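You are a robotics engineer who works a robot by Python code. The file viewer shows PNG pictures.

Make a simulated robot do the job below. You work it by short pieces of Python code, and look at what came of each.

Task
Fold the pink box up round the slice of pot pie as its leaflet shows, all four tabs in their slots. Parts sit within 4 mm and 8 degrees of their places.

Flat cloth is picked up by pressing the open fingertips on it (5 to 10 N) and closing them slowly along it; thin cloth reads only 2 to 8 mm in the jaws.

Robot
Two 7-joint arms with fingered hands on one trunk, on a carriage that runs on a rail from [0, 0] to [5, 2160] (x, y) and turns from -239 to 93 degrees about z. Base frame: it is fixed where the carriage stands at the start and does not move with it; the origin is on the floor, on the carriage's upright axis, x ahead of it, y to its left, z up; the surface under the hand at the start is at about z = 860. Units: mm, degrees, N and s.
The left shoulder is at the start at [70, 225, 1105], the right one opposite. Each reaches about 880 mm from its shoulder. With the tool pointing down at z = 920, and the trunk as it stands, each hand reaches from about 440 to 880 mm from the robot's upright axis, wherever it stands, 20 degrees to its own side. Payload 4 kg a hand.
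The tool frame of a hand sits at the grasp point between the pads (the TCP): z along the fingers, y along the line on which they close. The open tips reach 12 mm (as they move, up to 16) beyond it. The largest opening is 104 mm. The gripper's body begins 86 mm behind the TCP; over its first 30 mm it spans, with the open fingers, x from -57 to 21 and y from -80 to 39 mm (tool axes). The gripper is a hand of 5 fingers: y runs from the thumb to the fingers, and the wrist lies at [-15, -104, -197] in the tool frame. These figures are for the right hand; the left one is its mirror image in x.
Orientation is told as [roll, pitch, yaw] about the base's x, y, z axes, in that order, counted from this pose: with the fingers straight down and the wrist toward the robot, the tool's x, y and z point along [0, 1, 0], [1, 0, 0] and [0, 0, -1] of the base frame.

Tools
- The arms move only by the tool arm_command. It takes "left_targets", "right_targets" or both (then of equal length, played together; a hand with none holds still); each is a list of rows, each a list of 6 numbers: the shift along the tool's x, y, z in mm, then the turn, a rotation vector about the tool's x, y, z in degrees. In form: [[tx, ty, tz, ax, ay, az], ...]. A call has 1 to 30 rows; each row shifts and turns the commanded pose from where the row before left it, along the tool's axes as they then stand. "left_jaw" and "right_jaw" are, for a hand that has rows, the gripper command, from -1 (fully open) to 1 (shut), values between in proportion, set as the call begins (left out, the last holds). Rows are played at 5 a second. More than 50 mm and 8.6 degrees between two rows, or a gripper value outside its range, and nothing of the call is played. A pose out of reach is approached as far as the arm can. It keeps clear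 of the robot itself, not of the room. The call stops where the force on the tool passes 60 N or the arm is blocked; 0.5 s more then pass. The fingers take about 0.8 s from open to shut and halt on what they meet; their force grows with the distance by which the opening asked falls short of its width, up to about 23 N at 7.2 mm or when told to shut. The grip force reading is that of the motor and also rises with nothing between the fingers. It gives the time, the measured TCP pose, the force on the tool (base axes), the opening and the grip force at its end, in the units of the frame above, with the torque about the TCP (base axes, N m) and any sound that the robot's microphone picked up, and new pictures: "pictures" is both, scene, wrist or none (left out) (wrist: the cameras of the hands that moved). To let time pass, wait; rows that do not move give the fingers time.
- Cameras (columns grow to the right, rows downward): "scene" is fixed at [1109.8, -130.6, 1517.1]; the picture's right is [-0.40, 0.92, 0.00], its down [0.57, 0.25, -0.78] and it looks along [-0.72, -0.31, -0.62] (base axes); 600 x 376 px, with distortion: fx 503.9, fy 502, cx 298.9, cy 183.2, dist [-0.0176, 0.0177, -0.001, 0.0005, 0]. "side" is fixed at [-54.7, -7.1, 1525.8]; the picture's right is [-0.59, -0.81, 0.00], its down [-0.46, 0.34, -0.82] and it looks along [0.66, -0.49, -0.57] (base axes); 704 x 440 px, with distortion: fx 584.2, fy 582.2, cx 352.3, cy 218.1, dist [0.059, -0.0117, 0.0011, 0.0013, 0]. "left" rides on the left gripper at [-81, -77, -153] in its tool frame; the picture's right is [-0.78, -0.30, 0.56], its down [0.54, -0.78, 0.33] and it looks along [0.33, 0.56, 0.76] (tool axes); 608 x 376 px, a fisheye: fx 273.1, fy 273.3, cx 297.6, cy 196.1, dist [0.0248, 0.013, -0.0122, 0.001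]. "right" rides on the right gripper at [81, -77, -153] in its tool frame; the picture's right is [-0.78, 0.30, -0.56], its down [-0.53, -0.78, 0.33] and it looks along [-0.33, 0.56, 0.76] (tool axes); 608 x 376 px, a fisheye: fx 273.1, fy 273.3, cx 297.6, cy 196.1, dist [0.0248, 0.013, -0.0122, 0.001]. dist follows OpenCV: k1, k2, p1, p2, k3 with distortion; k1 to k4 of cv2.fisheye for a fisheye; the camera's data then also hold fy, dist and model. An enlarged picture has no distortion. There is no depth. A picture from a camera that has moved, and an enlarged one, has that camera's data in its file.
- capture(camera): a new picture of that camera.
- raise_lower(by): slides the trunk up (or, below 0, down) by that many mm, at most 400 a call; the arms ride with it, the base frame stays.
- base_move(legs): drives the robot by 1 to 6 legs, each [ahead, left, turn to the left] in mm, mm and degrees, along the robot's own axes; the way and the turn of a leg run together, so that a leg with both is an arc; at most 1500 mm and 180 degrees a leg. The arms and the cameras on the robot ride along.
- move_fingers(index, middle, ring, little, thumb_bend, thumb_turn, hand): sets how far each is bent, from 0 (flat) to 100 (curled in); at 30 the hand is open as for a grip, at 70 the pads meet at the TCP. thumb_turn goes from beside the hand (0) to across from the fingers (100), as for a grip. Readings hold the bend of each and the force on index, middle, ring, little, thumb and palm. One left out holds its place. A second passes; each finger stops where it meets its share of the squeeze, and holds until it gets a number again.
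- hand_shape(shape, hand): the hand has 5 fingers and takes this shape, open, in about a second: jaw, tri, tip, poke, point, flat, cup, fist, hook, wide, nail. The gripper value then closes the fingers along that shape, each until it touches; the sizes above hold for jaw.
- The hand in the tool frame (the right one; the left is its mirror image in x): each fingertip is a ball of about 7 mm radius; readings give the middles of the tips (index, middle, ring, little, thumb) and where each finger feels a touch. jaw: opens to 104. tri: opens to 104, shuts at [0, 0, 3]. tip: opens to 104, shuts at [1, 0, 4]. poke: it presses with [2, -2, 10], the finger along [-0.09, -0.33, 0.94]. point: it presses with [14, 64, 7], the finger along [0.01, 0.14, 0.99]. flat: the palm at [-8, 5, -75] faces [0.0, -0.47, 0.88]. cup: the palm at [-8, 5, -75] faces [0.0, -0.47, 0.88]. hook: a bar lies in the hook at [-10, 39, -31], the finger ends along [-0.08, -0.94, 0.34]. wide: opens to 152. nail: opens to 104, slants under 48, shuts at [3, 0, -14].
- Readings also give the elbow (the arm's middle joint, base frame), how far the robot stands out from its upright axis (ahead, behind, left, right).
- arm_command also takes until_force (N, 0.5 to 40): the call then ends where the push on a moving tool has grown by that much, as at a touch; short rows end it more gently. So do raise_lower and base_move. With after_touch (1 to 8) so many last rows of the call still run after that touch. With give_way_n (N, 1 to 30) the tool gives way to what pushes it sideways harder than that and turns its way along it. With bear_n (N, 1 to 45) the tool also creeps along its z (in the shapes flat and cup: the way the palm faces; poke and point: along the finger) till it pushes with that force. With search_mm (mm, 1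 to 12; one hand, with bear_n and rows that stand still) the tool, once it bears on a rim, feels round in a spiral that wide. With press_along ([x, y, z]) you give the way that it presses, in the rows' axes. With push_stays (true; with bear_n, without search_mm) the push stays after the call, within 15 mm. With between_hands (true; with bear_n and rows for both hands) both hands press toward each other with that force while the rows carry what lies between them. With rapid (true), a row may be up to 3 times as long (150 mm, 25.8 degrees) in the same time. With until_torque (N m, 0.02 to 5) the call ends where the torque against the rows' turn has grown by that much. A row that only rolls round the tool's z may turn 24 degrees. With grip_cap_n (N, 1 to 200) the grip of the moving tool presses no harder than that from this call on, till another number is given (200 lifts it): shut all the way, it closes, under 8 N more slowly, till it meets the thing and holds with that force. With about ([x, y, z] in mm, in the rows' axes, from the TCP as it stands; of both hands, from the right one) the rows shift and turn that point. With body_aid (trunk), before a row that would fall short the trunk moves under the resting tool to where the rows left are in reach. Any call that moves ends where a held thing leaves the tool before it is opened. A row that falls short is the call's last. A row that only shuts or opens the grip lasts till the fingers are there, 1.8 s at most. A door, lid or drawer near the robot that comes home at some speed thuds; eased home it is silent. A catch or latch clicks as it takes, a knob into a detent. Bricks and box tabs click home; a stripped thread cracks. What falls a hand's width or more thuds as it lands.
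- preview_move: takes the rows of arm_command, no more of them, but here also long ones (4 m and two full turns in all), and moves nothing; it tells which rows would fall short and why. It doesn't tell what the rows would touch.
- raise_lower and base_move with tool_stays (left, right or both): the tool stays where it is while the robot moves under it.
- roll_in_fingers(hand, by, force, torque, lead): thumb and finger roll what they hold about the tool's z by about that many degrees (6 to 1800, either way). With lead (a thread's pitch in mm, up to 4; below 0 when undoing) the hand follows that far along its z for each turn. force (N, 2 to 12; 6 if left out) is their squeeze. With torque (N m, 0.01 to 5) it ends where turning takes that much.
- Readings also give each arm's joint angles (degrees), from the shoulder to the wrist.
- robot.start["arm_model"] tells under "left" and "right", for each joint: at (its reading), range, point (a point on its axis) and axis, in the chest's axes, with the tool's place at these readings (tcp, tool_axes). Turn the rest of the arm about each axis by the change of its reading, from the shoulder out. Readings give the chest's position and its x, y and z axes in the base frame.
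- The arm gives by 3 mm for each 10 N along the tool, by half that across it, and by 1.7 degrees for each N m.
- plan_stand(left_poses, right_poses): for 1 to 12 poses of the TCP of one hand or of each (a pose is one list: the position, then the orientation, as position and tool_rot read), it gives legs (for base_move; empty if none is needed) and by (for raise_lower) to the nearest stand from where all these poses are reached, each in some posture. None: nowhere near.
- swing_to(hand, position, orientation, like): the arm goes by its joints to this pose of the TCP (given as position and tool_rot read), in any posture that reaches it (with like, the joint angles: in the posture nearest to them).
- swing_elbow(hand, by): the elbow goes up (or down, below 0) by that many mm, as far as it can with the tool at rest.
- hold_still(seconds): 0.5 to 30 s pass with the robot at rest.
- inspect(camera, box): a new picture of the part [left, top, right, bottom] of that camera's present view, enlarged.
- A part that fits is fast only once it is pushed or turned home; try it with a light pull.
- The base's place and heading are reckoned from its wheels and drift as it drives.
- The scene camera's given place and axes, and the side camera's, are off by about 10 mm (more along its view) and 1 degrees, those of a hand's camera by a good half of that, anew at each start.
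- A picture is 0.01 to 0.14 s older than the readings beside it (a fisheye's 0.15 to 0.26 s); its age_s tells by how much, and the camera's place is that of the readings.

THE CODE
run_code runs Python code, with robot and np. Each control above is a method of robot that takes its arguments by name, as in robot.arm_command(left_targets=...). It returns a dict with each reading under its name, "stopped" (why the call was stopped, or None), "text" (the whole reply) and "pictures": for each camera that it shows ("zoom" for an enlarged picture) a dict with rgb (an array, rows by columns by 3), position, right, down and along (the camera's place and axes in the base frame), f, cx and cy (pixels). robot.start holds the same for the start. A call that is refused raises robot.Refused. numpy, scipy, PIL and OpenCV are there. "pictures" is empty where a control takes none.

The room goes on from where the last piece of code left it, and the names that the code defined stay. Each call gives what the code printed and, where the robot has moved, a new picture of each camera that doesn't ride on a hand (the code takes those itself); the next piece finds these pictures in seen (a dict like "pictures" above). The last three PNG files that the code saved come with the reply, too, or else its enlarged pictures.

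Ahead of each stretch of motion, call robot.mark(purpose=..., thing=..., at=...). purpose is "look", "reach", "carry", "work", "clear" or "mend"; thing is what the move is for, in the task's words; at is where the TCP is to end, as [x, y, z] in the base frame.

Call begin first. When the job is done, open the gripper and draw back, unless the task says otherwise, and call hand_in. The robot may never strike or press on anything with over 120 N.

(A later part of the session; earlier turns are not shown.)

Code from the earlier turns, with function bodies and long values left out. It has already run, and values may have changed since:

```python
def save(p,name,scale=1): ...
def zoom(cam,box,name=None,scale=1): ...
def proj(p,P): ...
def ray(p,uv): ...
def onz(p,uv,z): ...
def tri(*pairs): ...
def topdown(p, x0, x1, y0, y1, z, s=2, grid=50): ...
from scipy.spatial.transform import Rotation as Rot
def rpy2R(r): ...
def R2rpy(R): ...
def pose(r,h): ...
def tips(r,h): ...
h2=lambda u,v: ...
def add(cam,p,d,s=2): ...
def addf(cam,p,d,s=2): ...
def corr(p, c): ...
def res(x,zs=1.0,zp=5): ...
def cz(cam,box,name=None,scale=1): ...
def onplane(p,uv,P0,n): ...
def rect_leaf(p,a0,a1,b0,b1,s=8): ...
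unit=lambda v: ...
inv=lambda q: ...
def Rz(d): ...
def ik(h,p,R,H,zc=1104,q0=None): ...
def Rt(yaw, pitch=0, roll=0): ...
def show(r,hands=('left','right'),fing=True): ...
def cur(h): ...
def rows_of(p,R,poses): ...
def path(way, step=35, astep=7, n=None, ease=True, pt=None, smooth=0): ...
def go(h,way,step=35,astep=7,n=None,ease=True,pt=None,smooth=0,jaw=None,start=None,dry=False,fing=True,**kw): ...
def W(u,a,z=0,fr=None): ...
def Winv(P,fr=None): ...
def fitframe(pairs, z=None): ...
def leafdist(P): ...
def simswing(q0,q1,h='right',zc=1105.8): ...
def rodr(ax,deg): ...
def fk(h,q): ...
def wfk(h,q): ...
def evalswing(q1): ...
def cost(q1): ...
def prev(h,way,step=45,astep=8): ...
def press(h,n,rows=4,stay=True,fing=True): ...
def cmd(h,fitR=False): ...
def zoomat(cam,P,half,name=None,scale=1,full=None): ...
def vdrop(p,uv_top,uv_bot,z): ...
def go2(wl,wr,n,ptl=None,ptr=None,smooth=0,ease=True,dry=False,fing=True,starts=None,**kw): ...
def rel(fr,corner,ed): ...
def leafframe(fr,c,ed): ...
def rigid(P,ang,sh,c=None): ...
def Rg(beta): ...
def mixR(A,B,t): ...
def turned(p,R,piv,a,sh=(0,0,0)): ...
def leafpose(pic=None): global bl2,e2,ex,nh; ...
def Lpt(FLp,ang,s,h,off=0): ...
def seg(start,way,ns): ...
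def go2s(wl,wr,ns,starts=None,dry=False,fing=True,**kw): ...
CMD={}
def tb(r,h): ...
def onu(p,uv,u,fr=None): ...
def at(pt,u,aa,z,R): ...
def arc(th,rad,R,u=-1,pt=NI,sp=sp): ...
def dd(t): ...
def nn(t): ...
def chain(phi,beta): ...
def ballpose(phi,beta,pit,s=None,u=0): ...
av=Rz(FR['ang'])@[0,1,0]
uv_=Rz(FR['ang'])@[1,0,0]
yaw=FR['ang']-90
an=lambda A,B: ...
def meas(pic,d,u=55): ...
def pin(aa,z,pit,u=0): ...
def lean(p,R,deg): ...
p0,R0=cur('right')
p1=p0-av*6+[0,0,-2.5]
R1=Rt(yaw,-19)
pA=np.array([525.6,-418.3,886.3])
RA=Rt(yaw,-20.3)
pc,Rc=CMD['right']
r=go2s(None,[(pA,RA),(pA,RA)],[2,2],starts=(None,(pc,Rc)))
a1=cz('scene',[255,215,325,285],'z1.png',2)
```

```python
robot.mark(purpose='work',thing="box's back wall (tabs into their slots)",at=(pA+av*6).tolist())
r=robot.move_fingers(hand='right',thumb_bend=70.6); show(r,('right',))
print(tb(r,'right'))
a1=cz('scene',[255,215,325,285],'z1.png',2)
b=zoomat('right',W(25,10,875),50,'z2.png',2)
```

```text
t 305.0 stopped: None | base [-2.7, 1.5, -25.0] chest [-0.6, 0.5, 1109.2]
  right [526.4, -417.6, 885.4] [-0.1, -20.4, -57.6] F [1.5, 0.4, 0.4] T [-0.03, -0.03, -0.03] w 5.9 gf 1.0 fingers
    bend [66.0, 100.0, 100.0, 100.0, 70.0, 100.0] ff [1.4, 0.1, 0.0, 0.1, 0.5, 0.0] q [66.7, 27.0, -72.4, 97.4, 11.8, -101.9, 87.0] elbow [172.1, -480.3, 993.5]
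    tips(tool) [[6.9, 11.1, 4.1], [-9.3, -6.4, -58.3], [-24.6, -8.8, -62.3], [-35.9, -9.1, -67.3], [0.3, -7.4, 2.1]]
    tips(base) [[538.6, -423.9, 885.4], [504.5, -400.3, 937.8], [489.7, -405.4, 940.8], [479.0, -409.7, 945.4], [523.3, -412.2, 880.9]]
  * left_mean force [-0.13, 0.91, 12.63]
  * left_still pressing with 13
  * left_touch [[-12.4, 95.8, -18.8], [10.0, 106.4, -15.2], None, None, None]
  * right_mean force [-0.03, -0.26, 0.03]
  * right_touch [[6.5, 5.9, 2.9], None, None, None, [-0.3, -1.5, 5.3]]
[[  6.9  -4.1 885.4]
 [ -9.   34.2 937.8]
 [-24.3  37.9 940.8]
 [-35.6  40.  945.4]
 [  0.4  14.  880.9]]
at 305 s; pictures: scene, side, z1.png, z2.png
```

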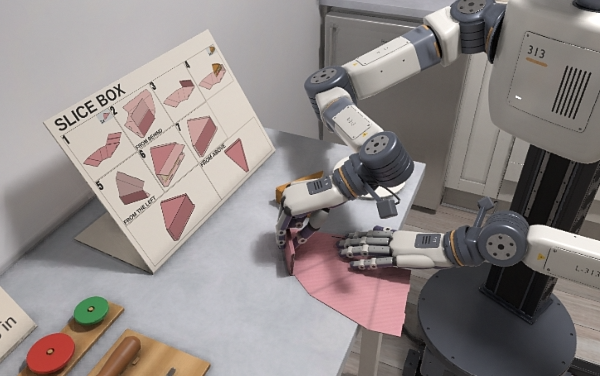

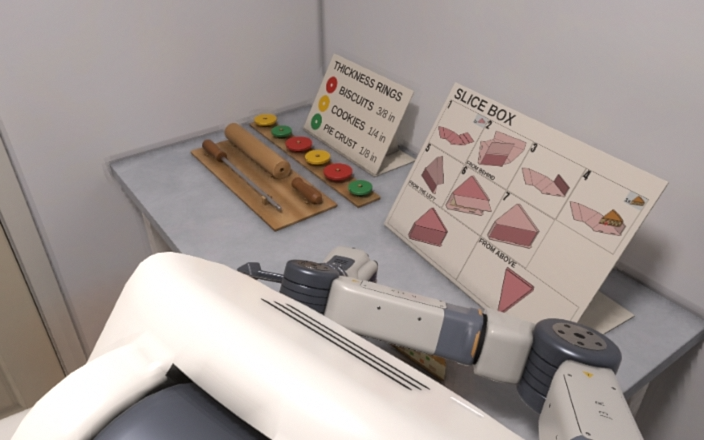

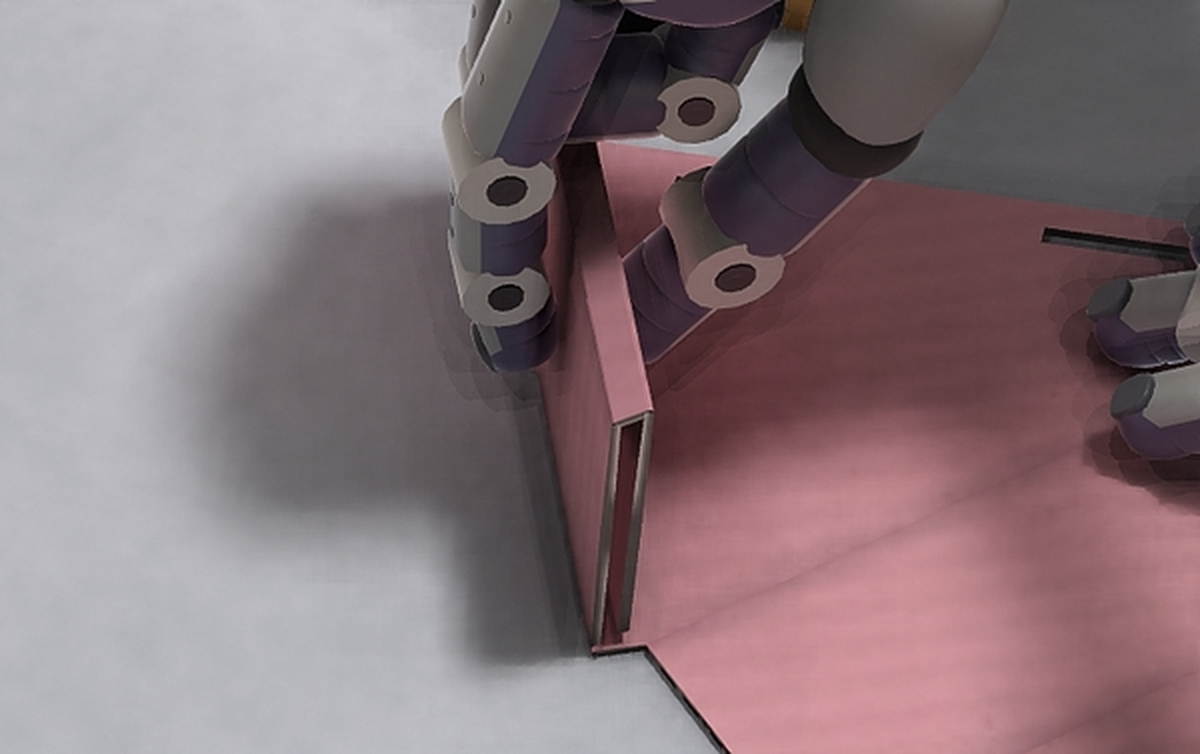

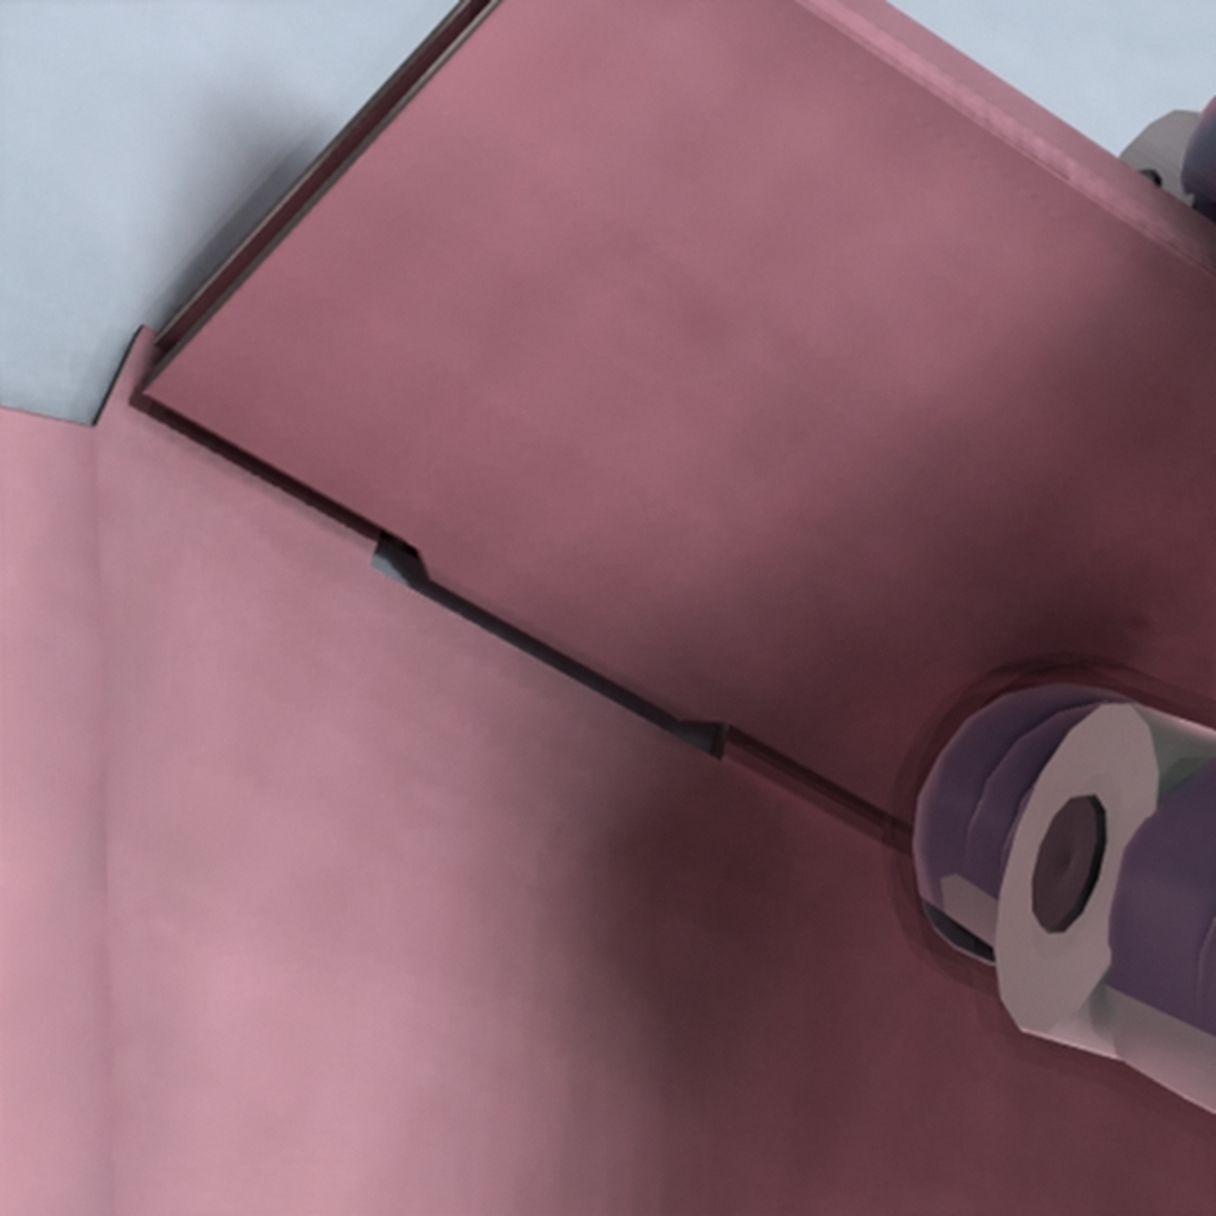

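```python
p0,R0=cur('right')
Hh=W(0,-0.5,862.5)
p1,R1=lean(p0,Rt(yaw,-20.4),9.5)
r=go2s(None,[(p1,R1)],[3],starts=(None,(p0,Rt(yaw,-20.4))))
print(tb(r,'right'))
a1=cz('scene',[255,215,325,285],'z1.png',2)
b=zoomat('right',W(25,10,875),50,'z2.png',2)
```

```text
t 306.6 stopped: stopped in row 3 (right hand): the held thing left the tool; the commanded pose is now the measured one | base [-2.7, 1.5, -25.0] chest [-0.7, 0.4, 1109.2]
  right [523.5, -415.3, 883.8] [-0.1, -29.9, -57.7] F [0.4, 0.0, -1.1] T [0.04, 0.02, 0.01] w 7.5 gf 0.6 fingers
    bend [65.0, 100.0, 100.0, 100.0, 71.0, 100.0] ff [0.5, 0.1, 0.0, 0.0, 0.8, 0.0] q [65.5, 26.8, -77.5, 99.8, 1.5, -103.5, 90.8] elbow [171.8, -476.8, 983.0]
    tips(tool) [[5.0, 12.1, 4.5], [-9.3, -6.4, -58.3], [-24.6, -8.8, -62.3], [-35.9, -9.1, -67.3], [-1.1, -8.4, 2.9]]
    tips(base) [[534.5, -423.4, 885.9], [497.2, -391.0, 931.2], [482.1, -395.7, 933.5], [471.1, -399.4, 937.7], [519.4, -411.0, 877.1]]
  * left_still pressing with 13
  * left_touch [[-12.3, 94.3, -20.0], [11.6, 105.5, -16.1], [32.2, 96.4, -19.2], None, None]
  * right_touch [[4.9, 5.9, 3.3], None, None, None, [-0.7, -1.6, 4.9]]
  * right joints allow a turn about the tool's z of [20.0, -260.0]
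  * heard click, click
  * stopped in row 3 (right hand) the held thing left the tool; the commanded pose is now the measured one
[[  3.7  -1.5 885.9]
 [-10.1  46.  931.2]
 [-25.4  50.2 933.5]
 [-36.6  53.  937.7]
 [ -2.2  17.2 877.1]]
at 307 s; pictures: scene, side, z1.png, z2.png
```

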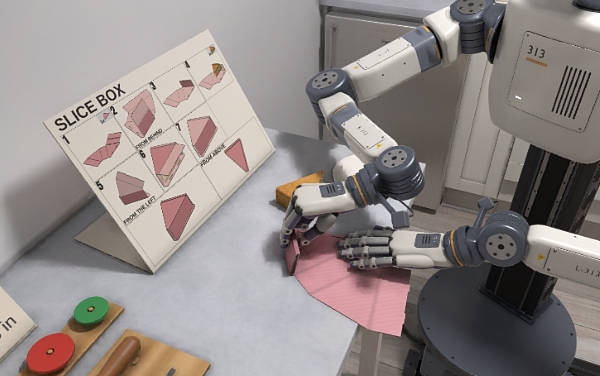

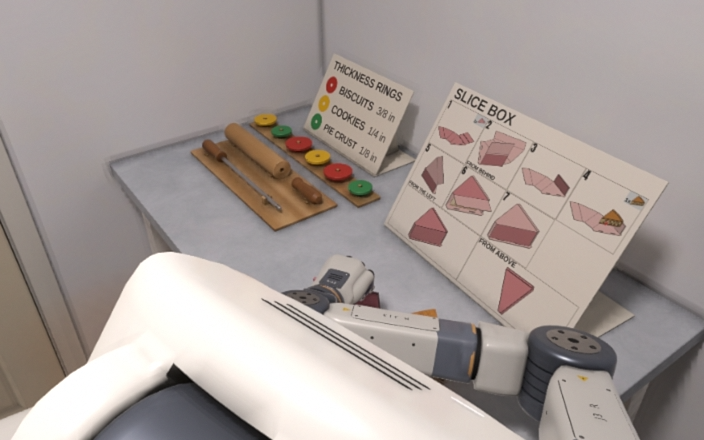

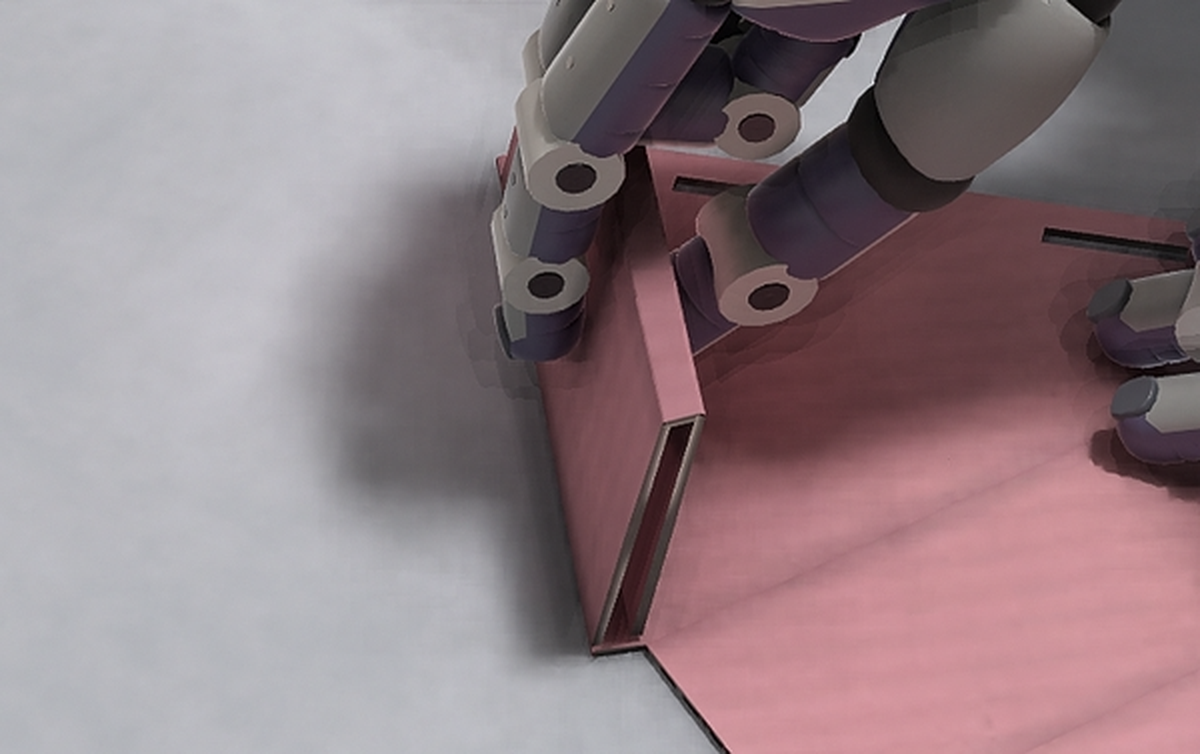

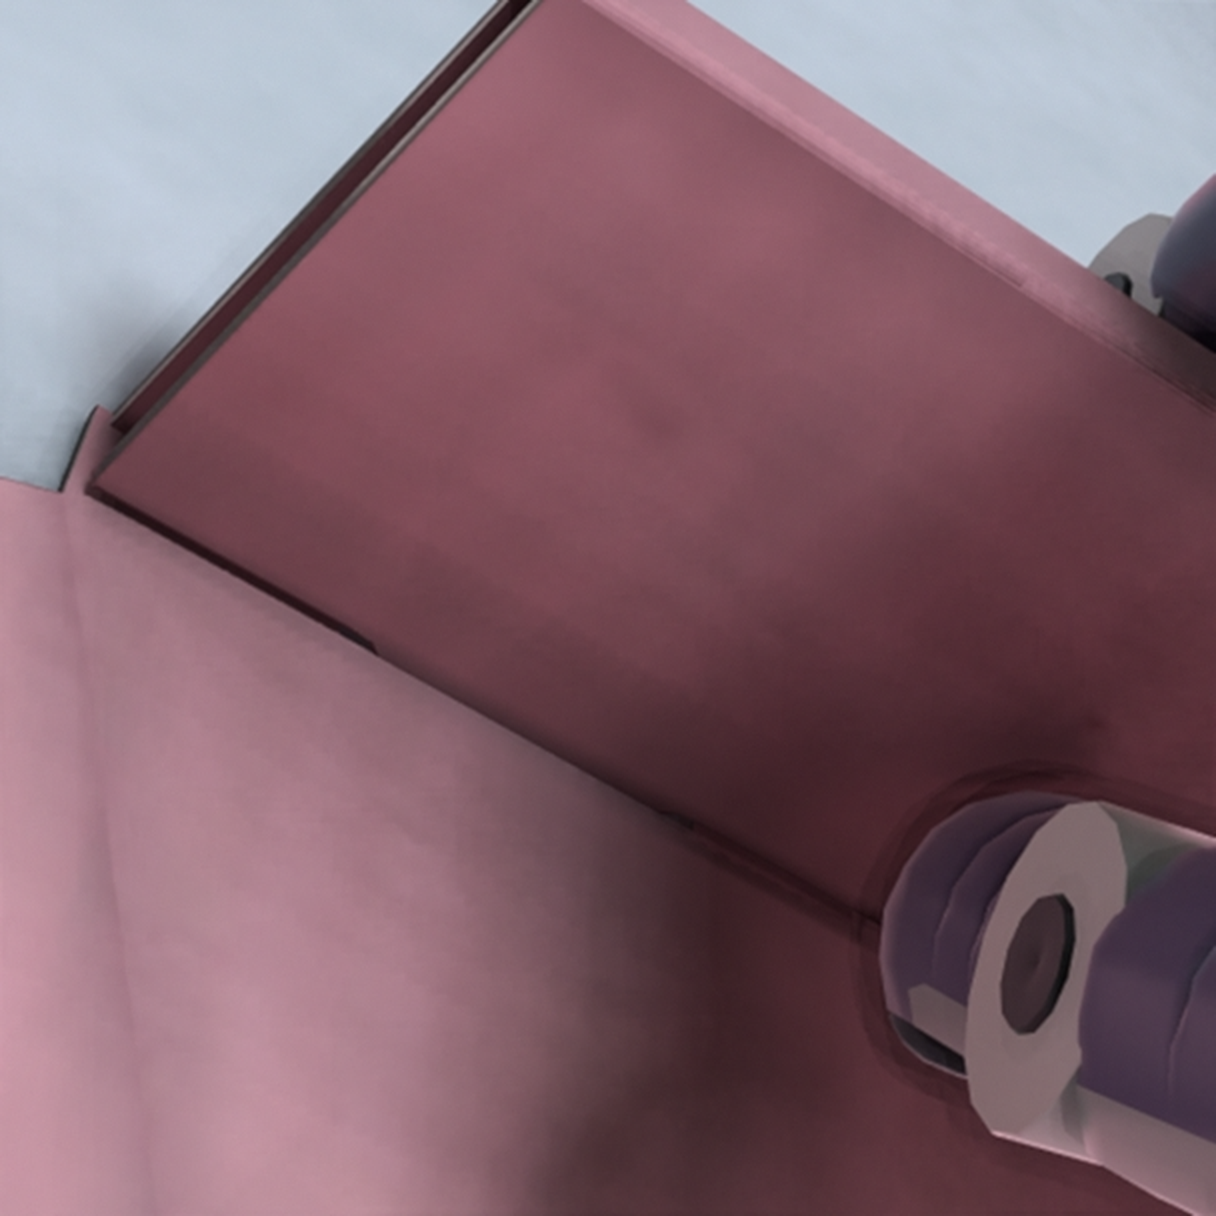

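```python
meas(a1,{'hinge':(597,648),'s1':(668,426),'s2':(701,419),'end':(636,633)})
p0,R0=cur('right')
dw=-np.sin(np.radians(14))*av-np.cos(np.radians(14))*np.array([0,0,1.])
PA=(R0.T@dw).tolist()
robot.mark(purpose='work',thing="box's back wall (press the tabs home)",at=(p0+4*dw).tolist())
r=robot.arm_command(right_targets=[[0]*6]*8,bear_n=24,press_along=PA,push_stays=True); show(r,('right',))
print(tb(r,'right'))
a1=cz('scene',[255,215,325,285],'z1.png',2)
b=zoomat('right',W(25,10,875),50,'z2.png',2)
```

```text
{'hinge': [0.2, 862.1], 's1': [12.4, 910.3], 's2': [17.5, 911.0], 'end': [6.5, 864.4]}
[np.float64(104.2), np.float64(172.9), np.float64(283.3)]
t 307.3 stopped: stopped in row 2 (right hand): the held thing left the tool; the commanded pose is now the measured one | base [-2.7, 1.5, -25.0] chest [-0.8, 0.7, 1109.2]
  right [523.5, -414.9, 883.4] [-0.2, -29.9, -57.7] F [-0.1, -0.6, 0.3] T [0.03, 0.03, -0.02] w 5.4 gf 1.7 fingers
    bend [64.0, 100.0, 100.0, 100.0, 72.0, 100.0] ff [1.6, 0.1, 0.0, 0.0, 1.5, 0.0] q [65.4, 26.7, -77.4, 99.7, 1.3, -103.5, 90.7] elbow [171.6, -474.9, 985.3]
    tips(tool) [[6.2, 14.1, 5.3], [-8.9, -6.3, -57.0], [-24.6, -8.8, -62.3], [-35.9, -9.1, -67.3], [0.6, -5.6, 2.2]]
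    tips(base) [[536.7, -424.2, 885.8], [498.0, -390.9, 929.7], [482.2, -395.2, 933.1], [471.2, -398.9, 937.3], [522.0, -411.4, 878.7]]
  * left_mean force [1.03, 0.61, 13.28]
  * left_still pressing with 13
  * left_touch [[-11.8, 94.2, -19.5], [11.1, 104.5, -14.7], [32.5, 96.7, -17.9], None, None]
  * right_mean force [-0.58, 1.73, 0.25]
  * right_touch [[6.4, 8.9, 2.7], None, None, None, [0.1, 0.6, 3.7]]
  * right joints allow a turn about the tool's z of [20.0, -260.0]
  * stopped in row 2 (right hand) the held thing left the tool; the commanded pose is now the measured one
[[  5.1  -3.3 885.8]
 [ -9.4  45.6 929.7]
 [-25.   50.5 933.1]
 [-36.3  53.4 937.3]
 [ -0.3  15.4 878.7]]
at 307 s; pictures: scene, side, z1.png, z2.png
```

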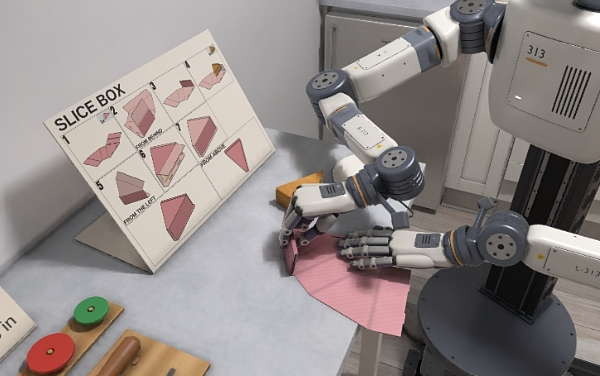

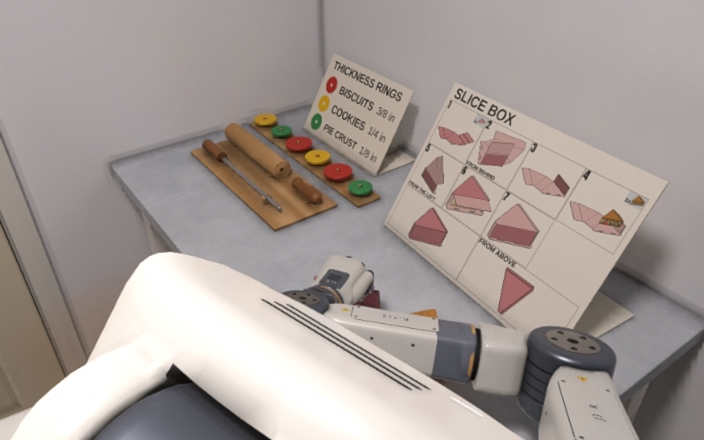

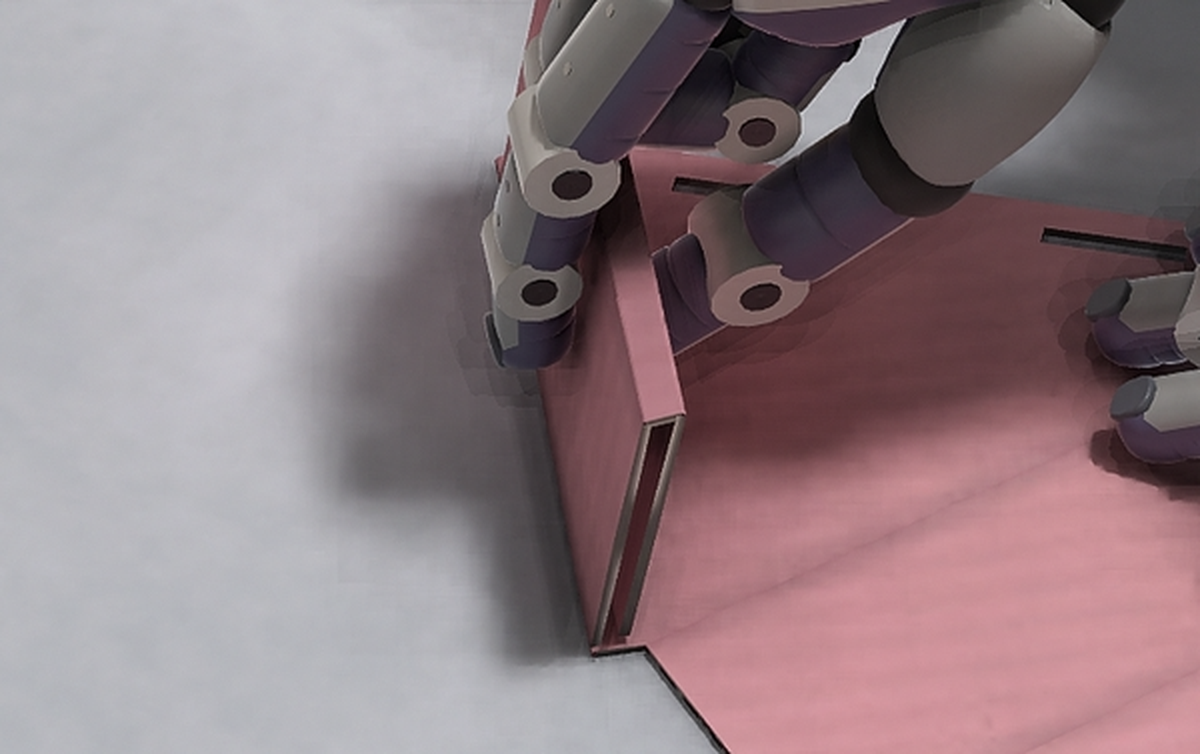

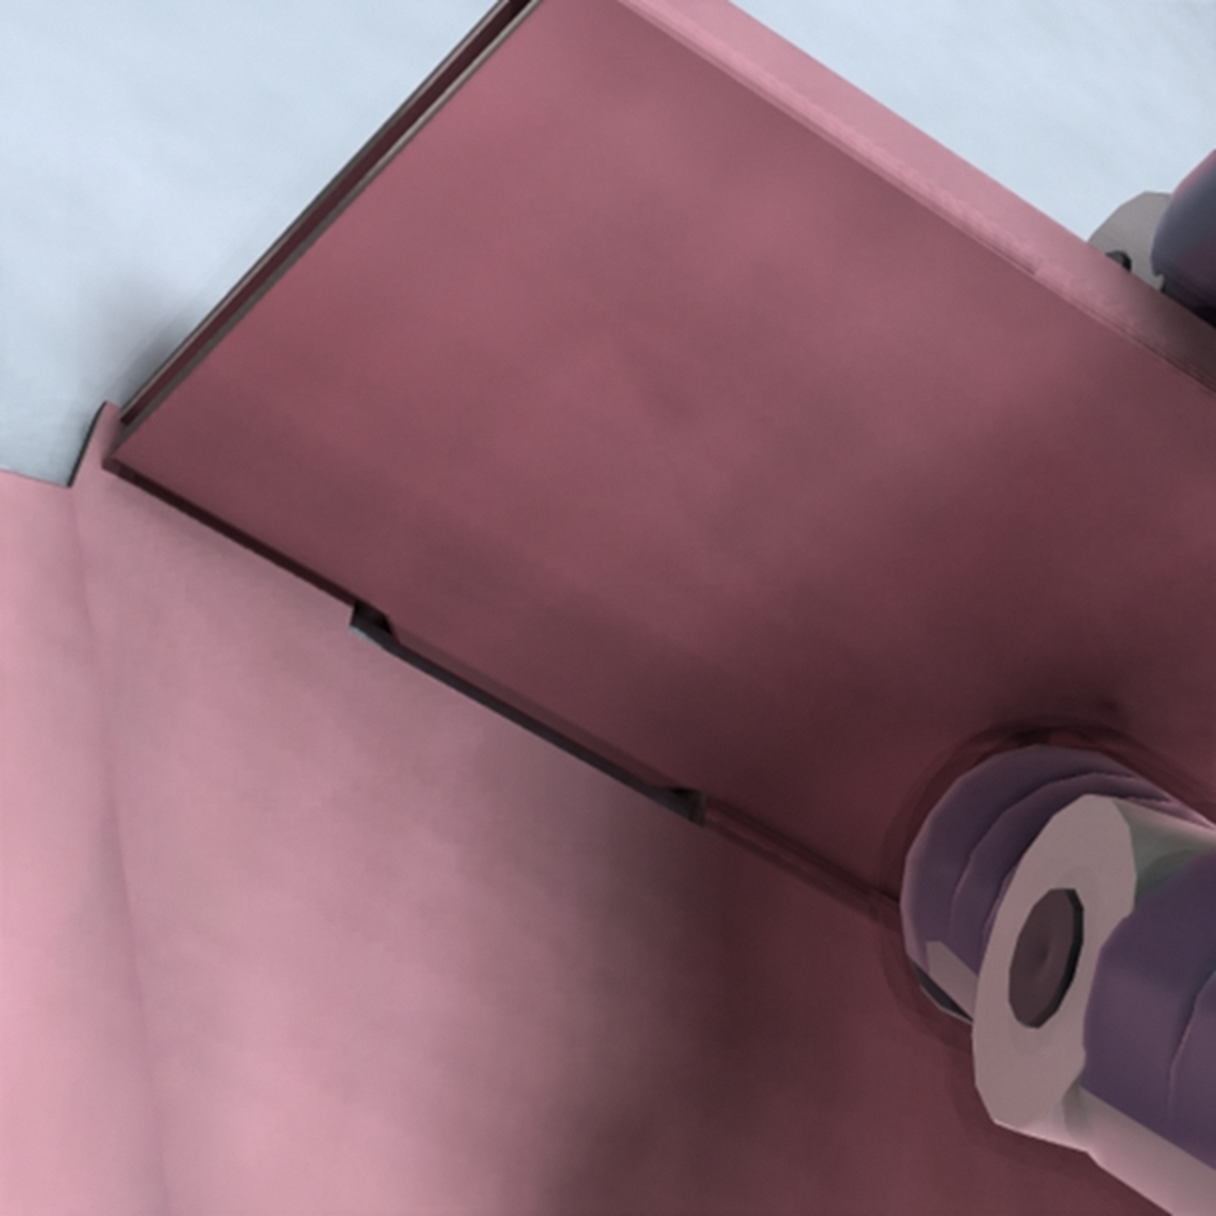

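```python
r=robot.move_fingers(hand='right',thumb_bend=67); show(r,('right',))
a1=cz('scene',[255,215,325,285],'z0.png',2)
p0,R0=cur('right')
r=robot.arm_command(right_targets=[[0]*6]*8,bear_n=24,press_along=PA,push_stays=True); show(r,('right',))
print(tb(r,'right'))
a1=cz('scene',[255,215,325,285],'z1.png',2)
b=zoomat('right',W(25,10,875),50,'z2.png',2)
```

```text
t 308.7 stopped: None | base [-2.7, 1.5, -25.0] chest [-0.8, 0.4, 1109.2]
  right [522.5, -414.8, 884.5] [-0.1, -29.9, -57.7] F [-0.9, -1.0, 0.8] T [-0.03, 0.04, -0.02] w 10.0 gf 0.5 fingers
    bend [65.0, 100.0, 100.0, 100.0, 68.0, 100.0] ff [0.7, 0.1, 0.1, 0.1, 0.0, 0.0] q [65.4, 26.8, -77.4, 99.9, 1.3, -103.5, 90.8] elbow [170.1, -475.6, 984.9]
    tips(tool) [[6.8, 13.5, 4.9], [-9.4, -5.9, -58.2], [-24.6, -8.8, -62.3], [-35.9, -9.1, -67.3], [-1.0, -11.8, 3.5]]
    tips(base) [[535.8, -423.1, 887.0], [496.4, -390.9, 932.0], [481.1, -395.2, 934.2], [470.1, -398.9, 938.4], [517.1, -408.2, 875.6]]
  * left_mean force [-0.26, 1.04, 13.57]
  * left_still pressing with 13
  * left_touch [[-12.4, 93.9, -18.4], [11.2, 104.8, -14.8], [32.9, 95.3, -18.1], None, None]
  * right_mean force [1.24, -1.03, 0.64]
  * right_touch [[6.8, 6.8, 3.3], None, None, None, None]
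  * heard click, click
t 310.8 stopped: None | base [-2.7, 1.5, -25.0] chest [-4.1, 2.1, 1108.9]
  right [524.1, -416.3, 882.4] [0.4, -30.8, -58.0] F [-4.4, 1.7, 22.8] T [-0.07, 0.14, -0.04] w 9.5 gf 11.6 fingers
    bend [65.0, 100.0, 100.0, 100.0, 68.0, 100.0] ff [0.3, 23.2, 0.0, 0.0, 0.1, 0.1] q [64.7, 26.6, -77.4, 99.0, 0.0, -102.7, 91.1] elbow [175.0, -473.7, 982.6]
    tips(tool) [[6.1, 12.5, 4.0], [-9.8, -3.3, -59.8], [-24.6, -8.8, -62.3], [-35.9, -9.1, -67.3], [-1.0, -11.8, 3.5]]
    tips(base) [[536.1, -423.9, 885.4], [497.7, -393.4, 932.0], [482.0, -396.2, 931.3], [470.9, -399.8, 935.3], [518.9, -409.7, 873.3]]
  * left_mean force [1.03, -1.36, 12.22]
  * left_still pressing with 13
  * left_touch [[-12.0, 93.9, -19.4], [10.4, 105.5, -15.9], [33.2, 95.8, -18.1], None, None]
  * right_mean force [-2.85, 1.69, 18.16]
  * right_still pressing with 24
  * right_touch [None, [-9.9, 10.6, -28.1], None, None, None]
  * right joints allow a turn about the tool's z of [70.0, -260.0]
  * heard click, click
[[  4.8  -2.7 885.4]
 [-11.   43.7 932. ]
 [-25.7  49.8 931.3]
 [-37.   52.7 935.3]
 [ -2.1  18.5 873.3]]
at 311 s; pictures: scene, side, z0.png, z1.png, z2.png
```

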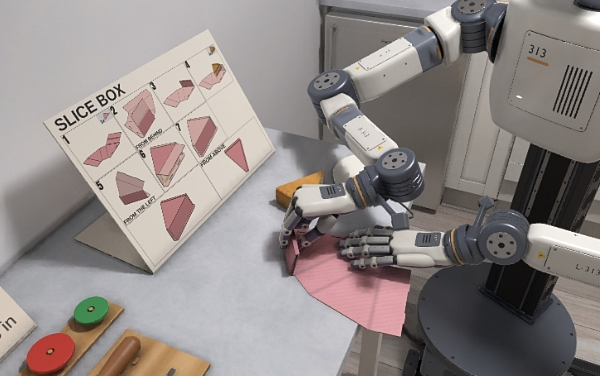

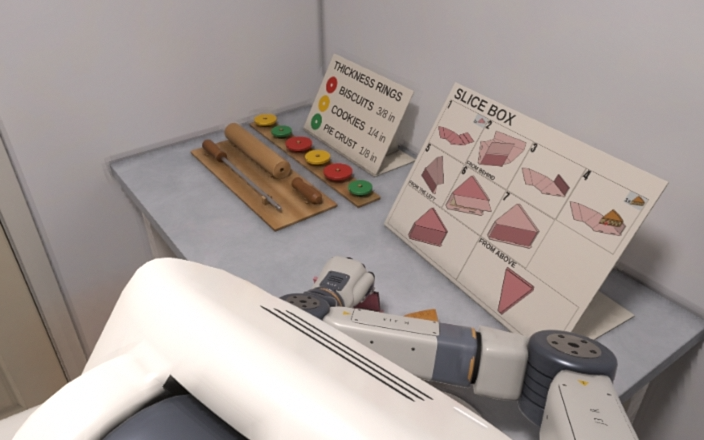

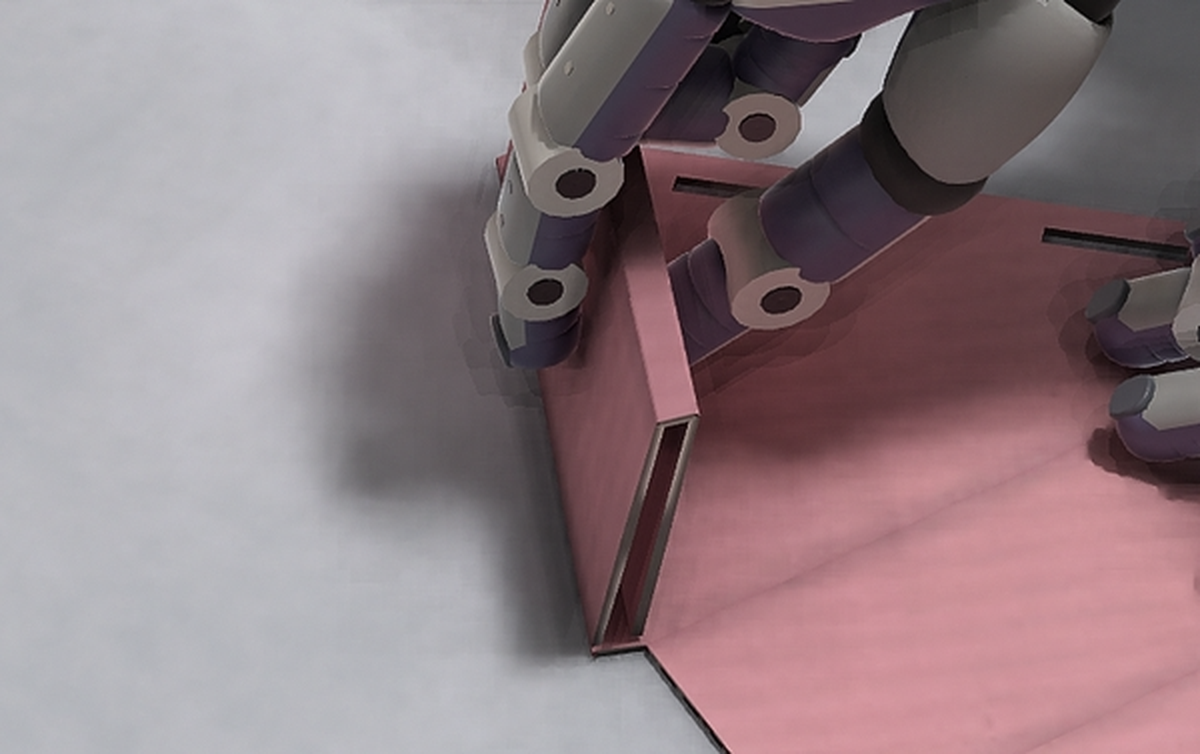

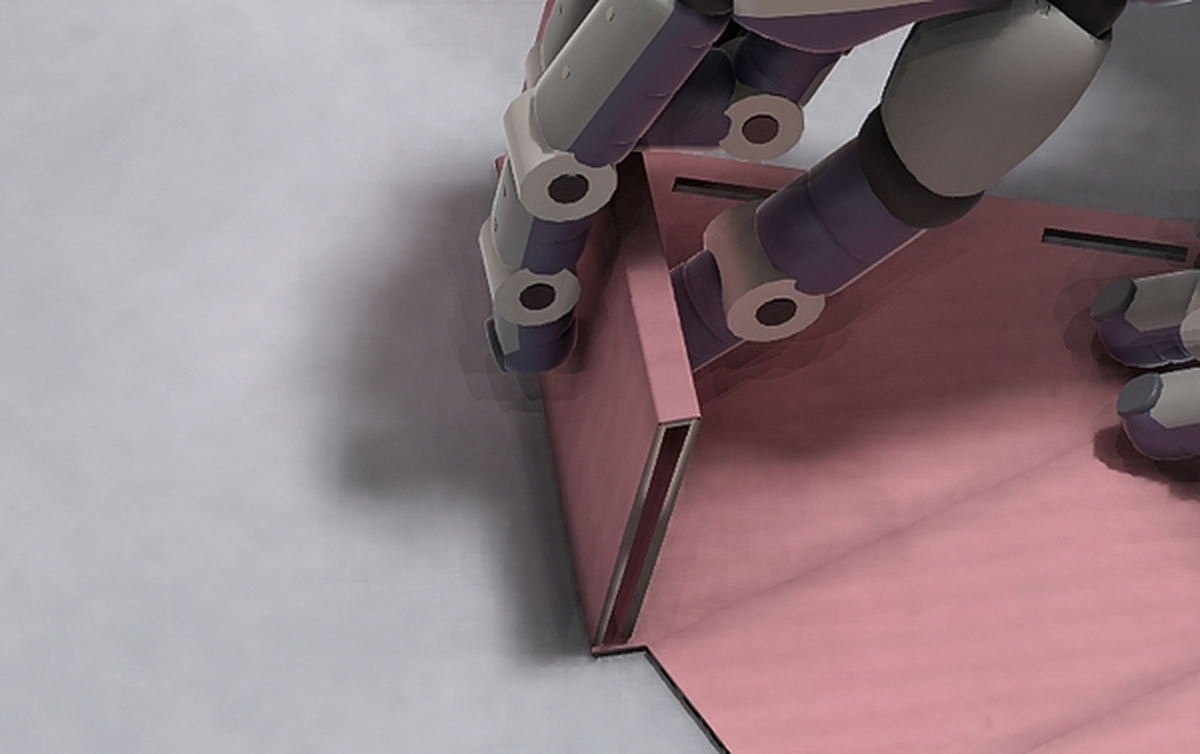

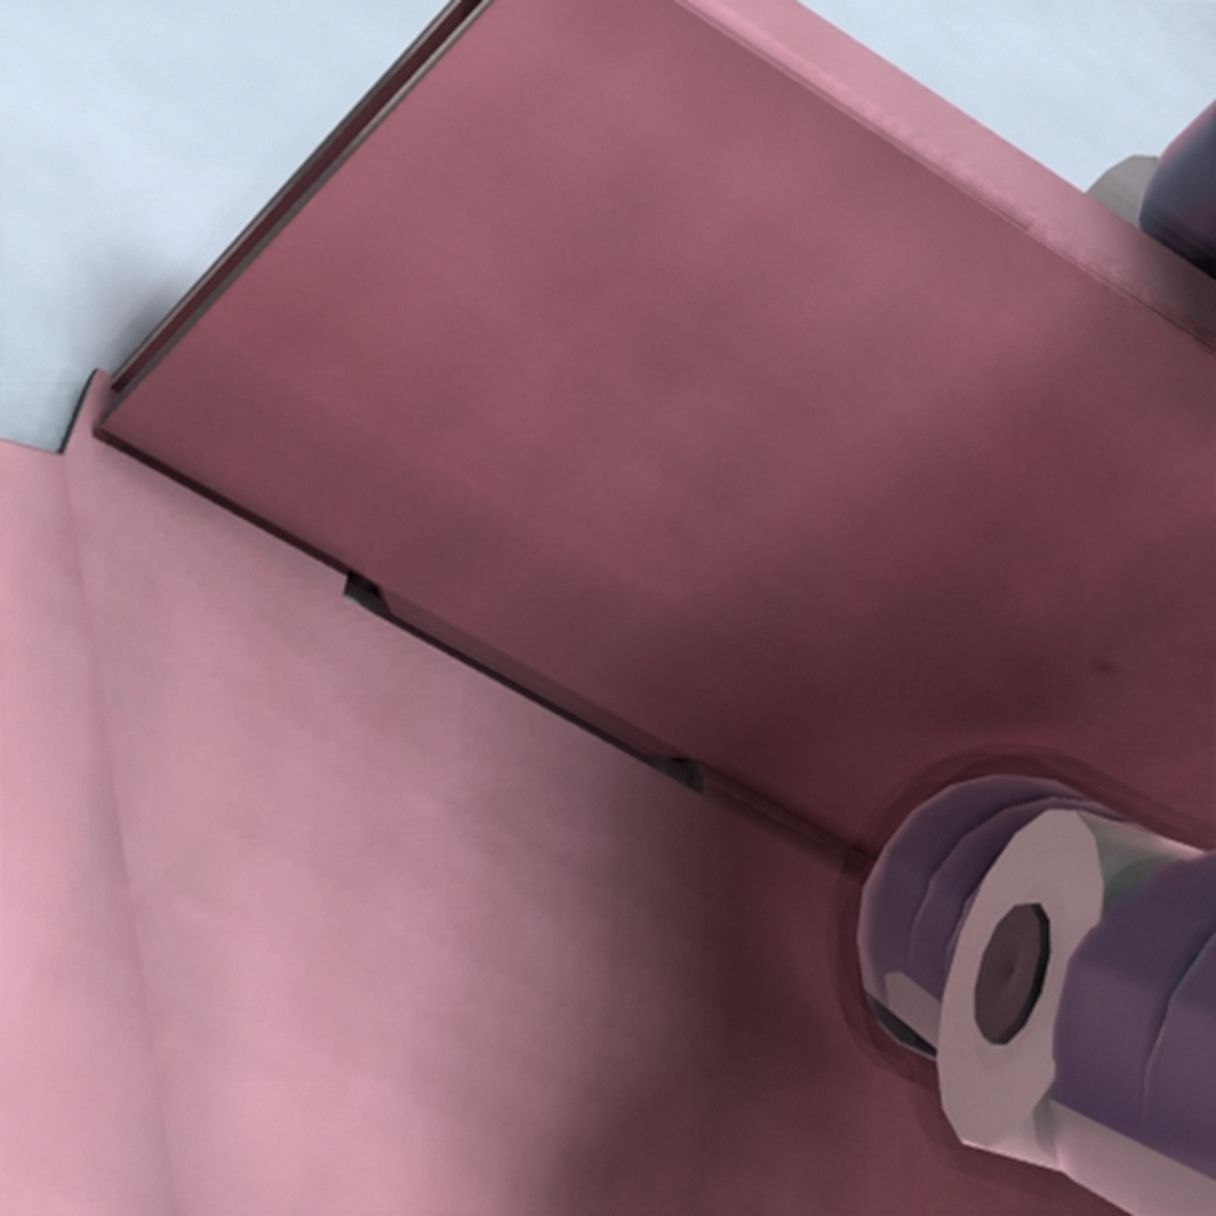

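```python
meas(a1,{'hinge':(597,648),'s1':(663,426),'s2':(696,421),'end':(625,640)})
p0,R0=cur('right'); cp=p0+R0@[-9.9,10.6,-28.1]; print(Winv(cp))
Q=Rot.from_rotvec(uv_*10.5,degrees=True).as_matrix()
p1=cp+Q@(p0-cp)-av*17+[0,0,0.5]; R1=Q@R0
print(Winv(p1),R2rpy(R1))
robot.mark(purpose='work',thing="box's back wall (set the spine's creases)",at=p1.tolist())
rows=[[0]*6]*3+rows_of(p0,R0,seg((p0,R0),[(p1,R1)],[8]))
r=robot.arm_command(right_targets=rows,bear_n=32,press_along=PA,push_stays=True); show(r,('right',))
print(tb(r,'right'))
a1=cz('scene',[255,215,325,285],'z1.png',2)
b=zoomat('right',W(25,10,875),50,'z2.png',2)
```

```text
{'hinge': [0.2, 862.1], 's1': [11.6, 910.5], 's2': [16.7, 910.7], 'end': [4.7, 863.1]}
[np.float64(103.3), np.float64(177.8), np.float64(284.2)]
[-11.22  15.52 911.9 ]
[ -1.19  -1.39 882.41] [  0.26 -20.3  -57.94]
t 313.6 stopped: None | base [-2.7, 1.5, -25.0] chest [-5.1, 3.1, 1108.9]
  right [531.0, -425.4, 882.2] [0.5, -20.4, -57.8] F [-4.9, 2.5, 30.9] T [-0.03, 0.22, -0.01] w 12.3 gf 16.6 fingers
    bend [66.0, 100.0, 100.0, 100.0, 68.0, 100.0] ff [0.1, 28.1, 0.0, 0.0, 5.5, 0.0] q [65.4, 27.0, -71.0, 95.3, 10.9, -99.3, 86.1] elbow [169.7, -477.6, 985.2]
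    tips(tool) [[6.6, 12.5, 4.6], [-8.2, -2.4, -62.6], [-24.6, -8.8, -62.3], [-35.9, -9.1, -67.3], [-1.0, -13.3, 4.0]]
    tips(base) [[543.7, -433.1, 882.3], [510.8, -409.7, 940.0], [493.8, -413.5, 937.3], [483.1, -417.9, 941.8], [524.3, -416.5, 873.8]]
  * left_still pressing with 13
  * left_touch [[-11.9, 93.9, -20.1], [10.7, 105.3, -15.4], [33.3, 96.3, -18.8], None, None]
  * right_still pressing with 32
  * right_touch [None, [-10.0, 11.0, -27.9], None, None, [-0.8, -9.1, 6.2]]
  * right joints allow a turn about the tool's z of [30.0, -240.0]
  * heard click, click, click, click, click, click, click, click
[[  6.2 -14.6 882.3]
 [ -8.8  22.9 940. ]
 [-25.2  28.9 937.3]
 [-36.5  31.  941.8]
 [ -1.2   9.8 873.8]]
at 314 s; pictures: scene, side, z1.png, z2.png
```

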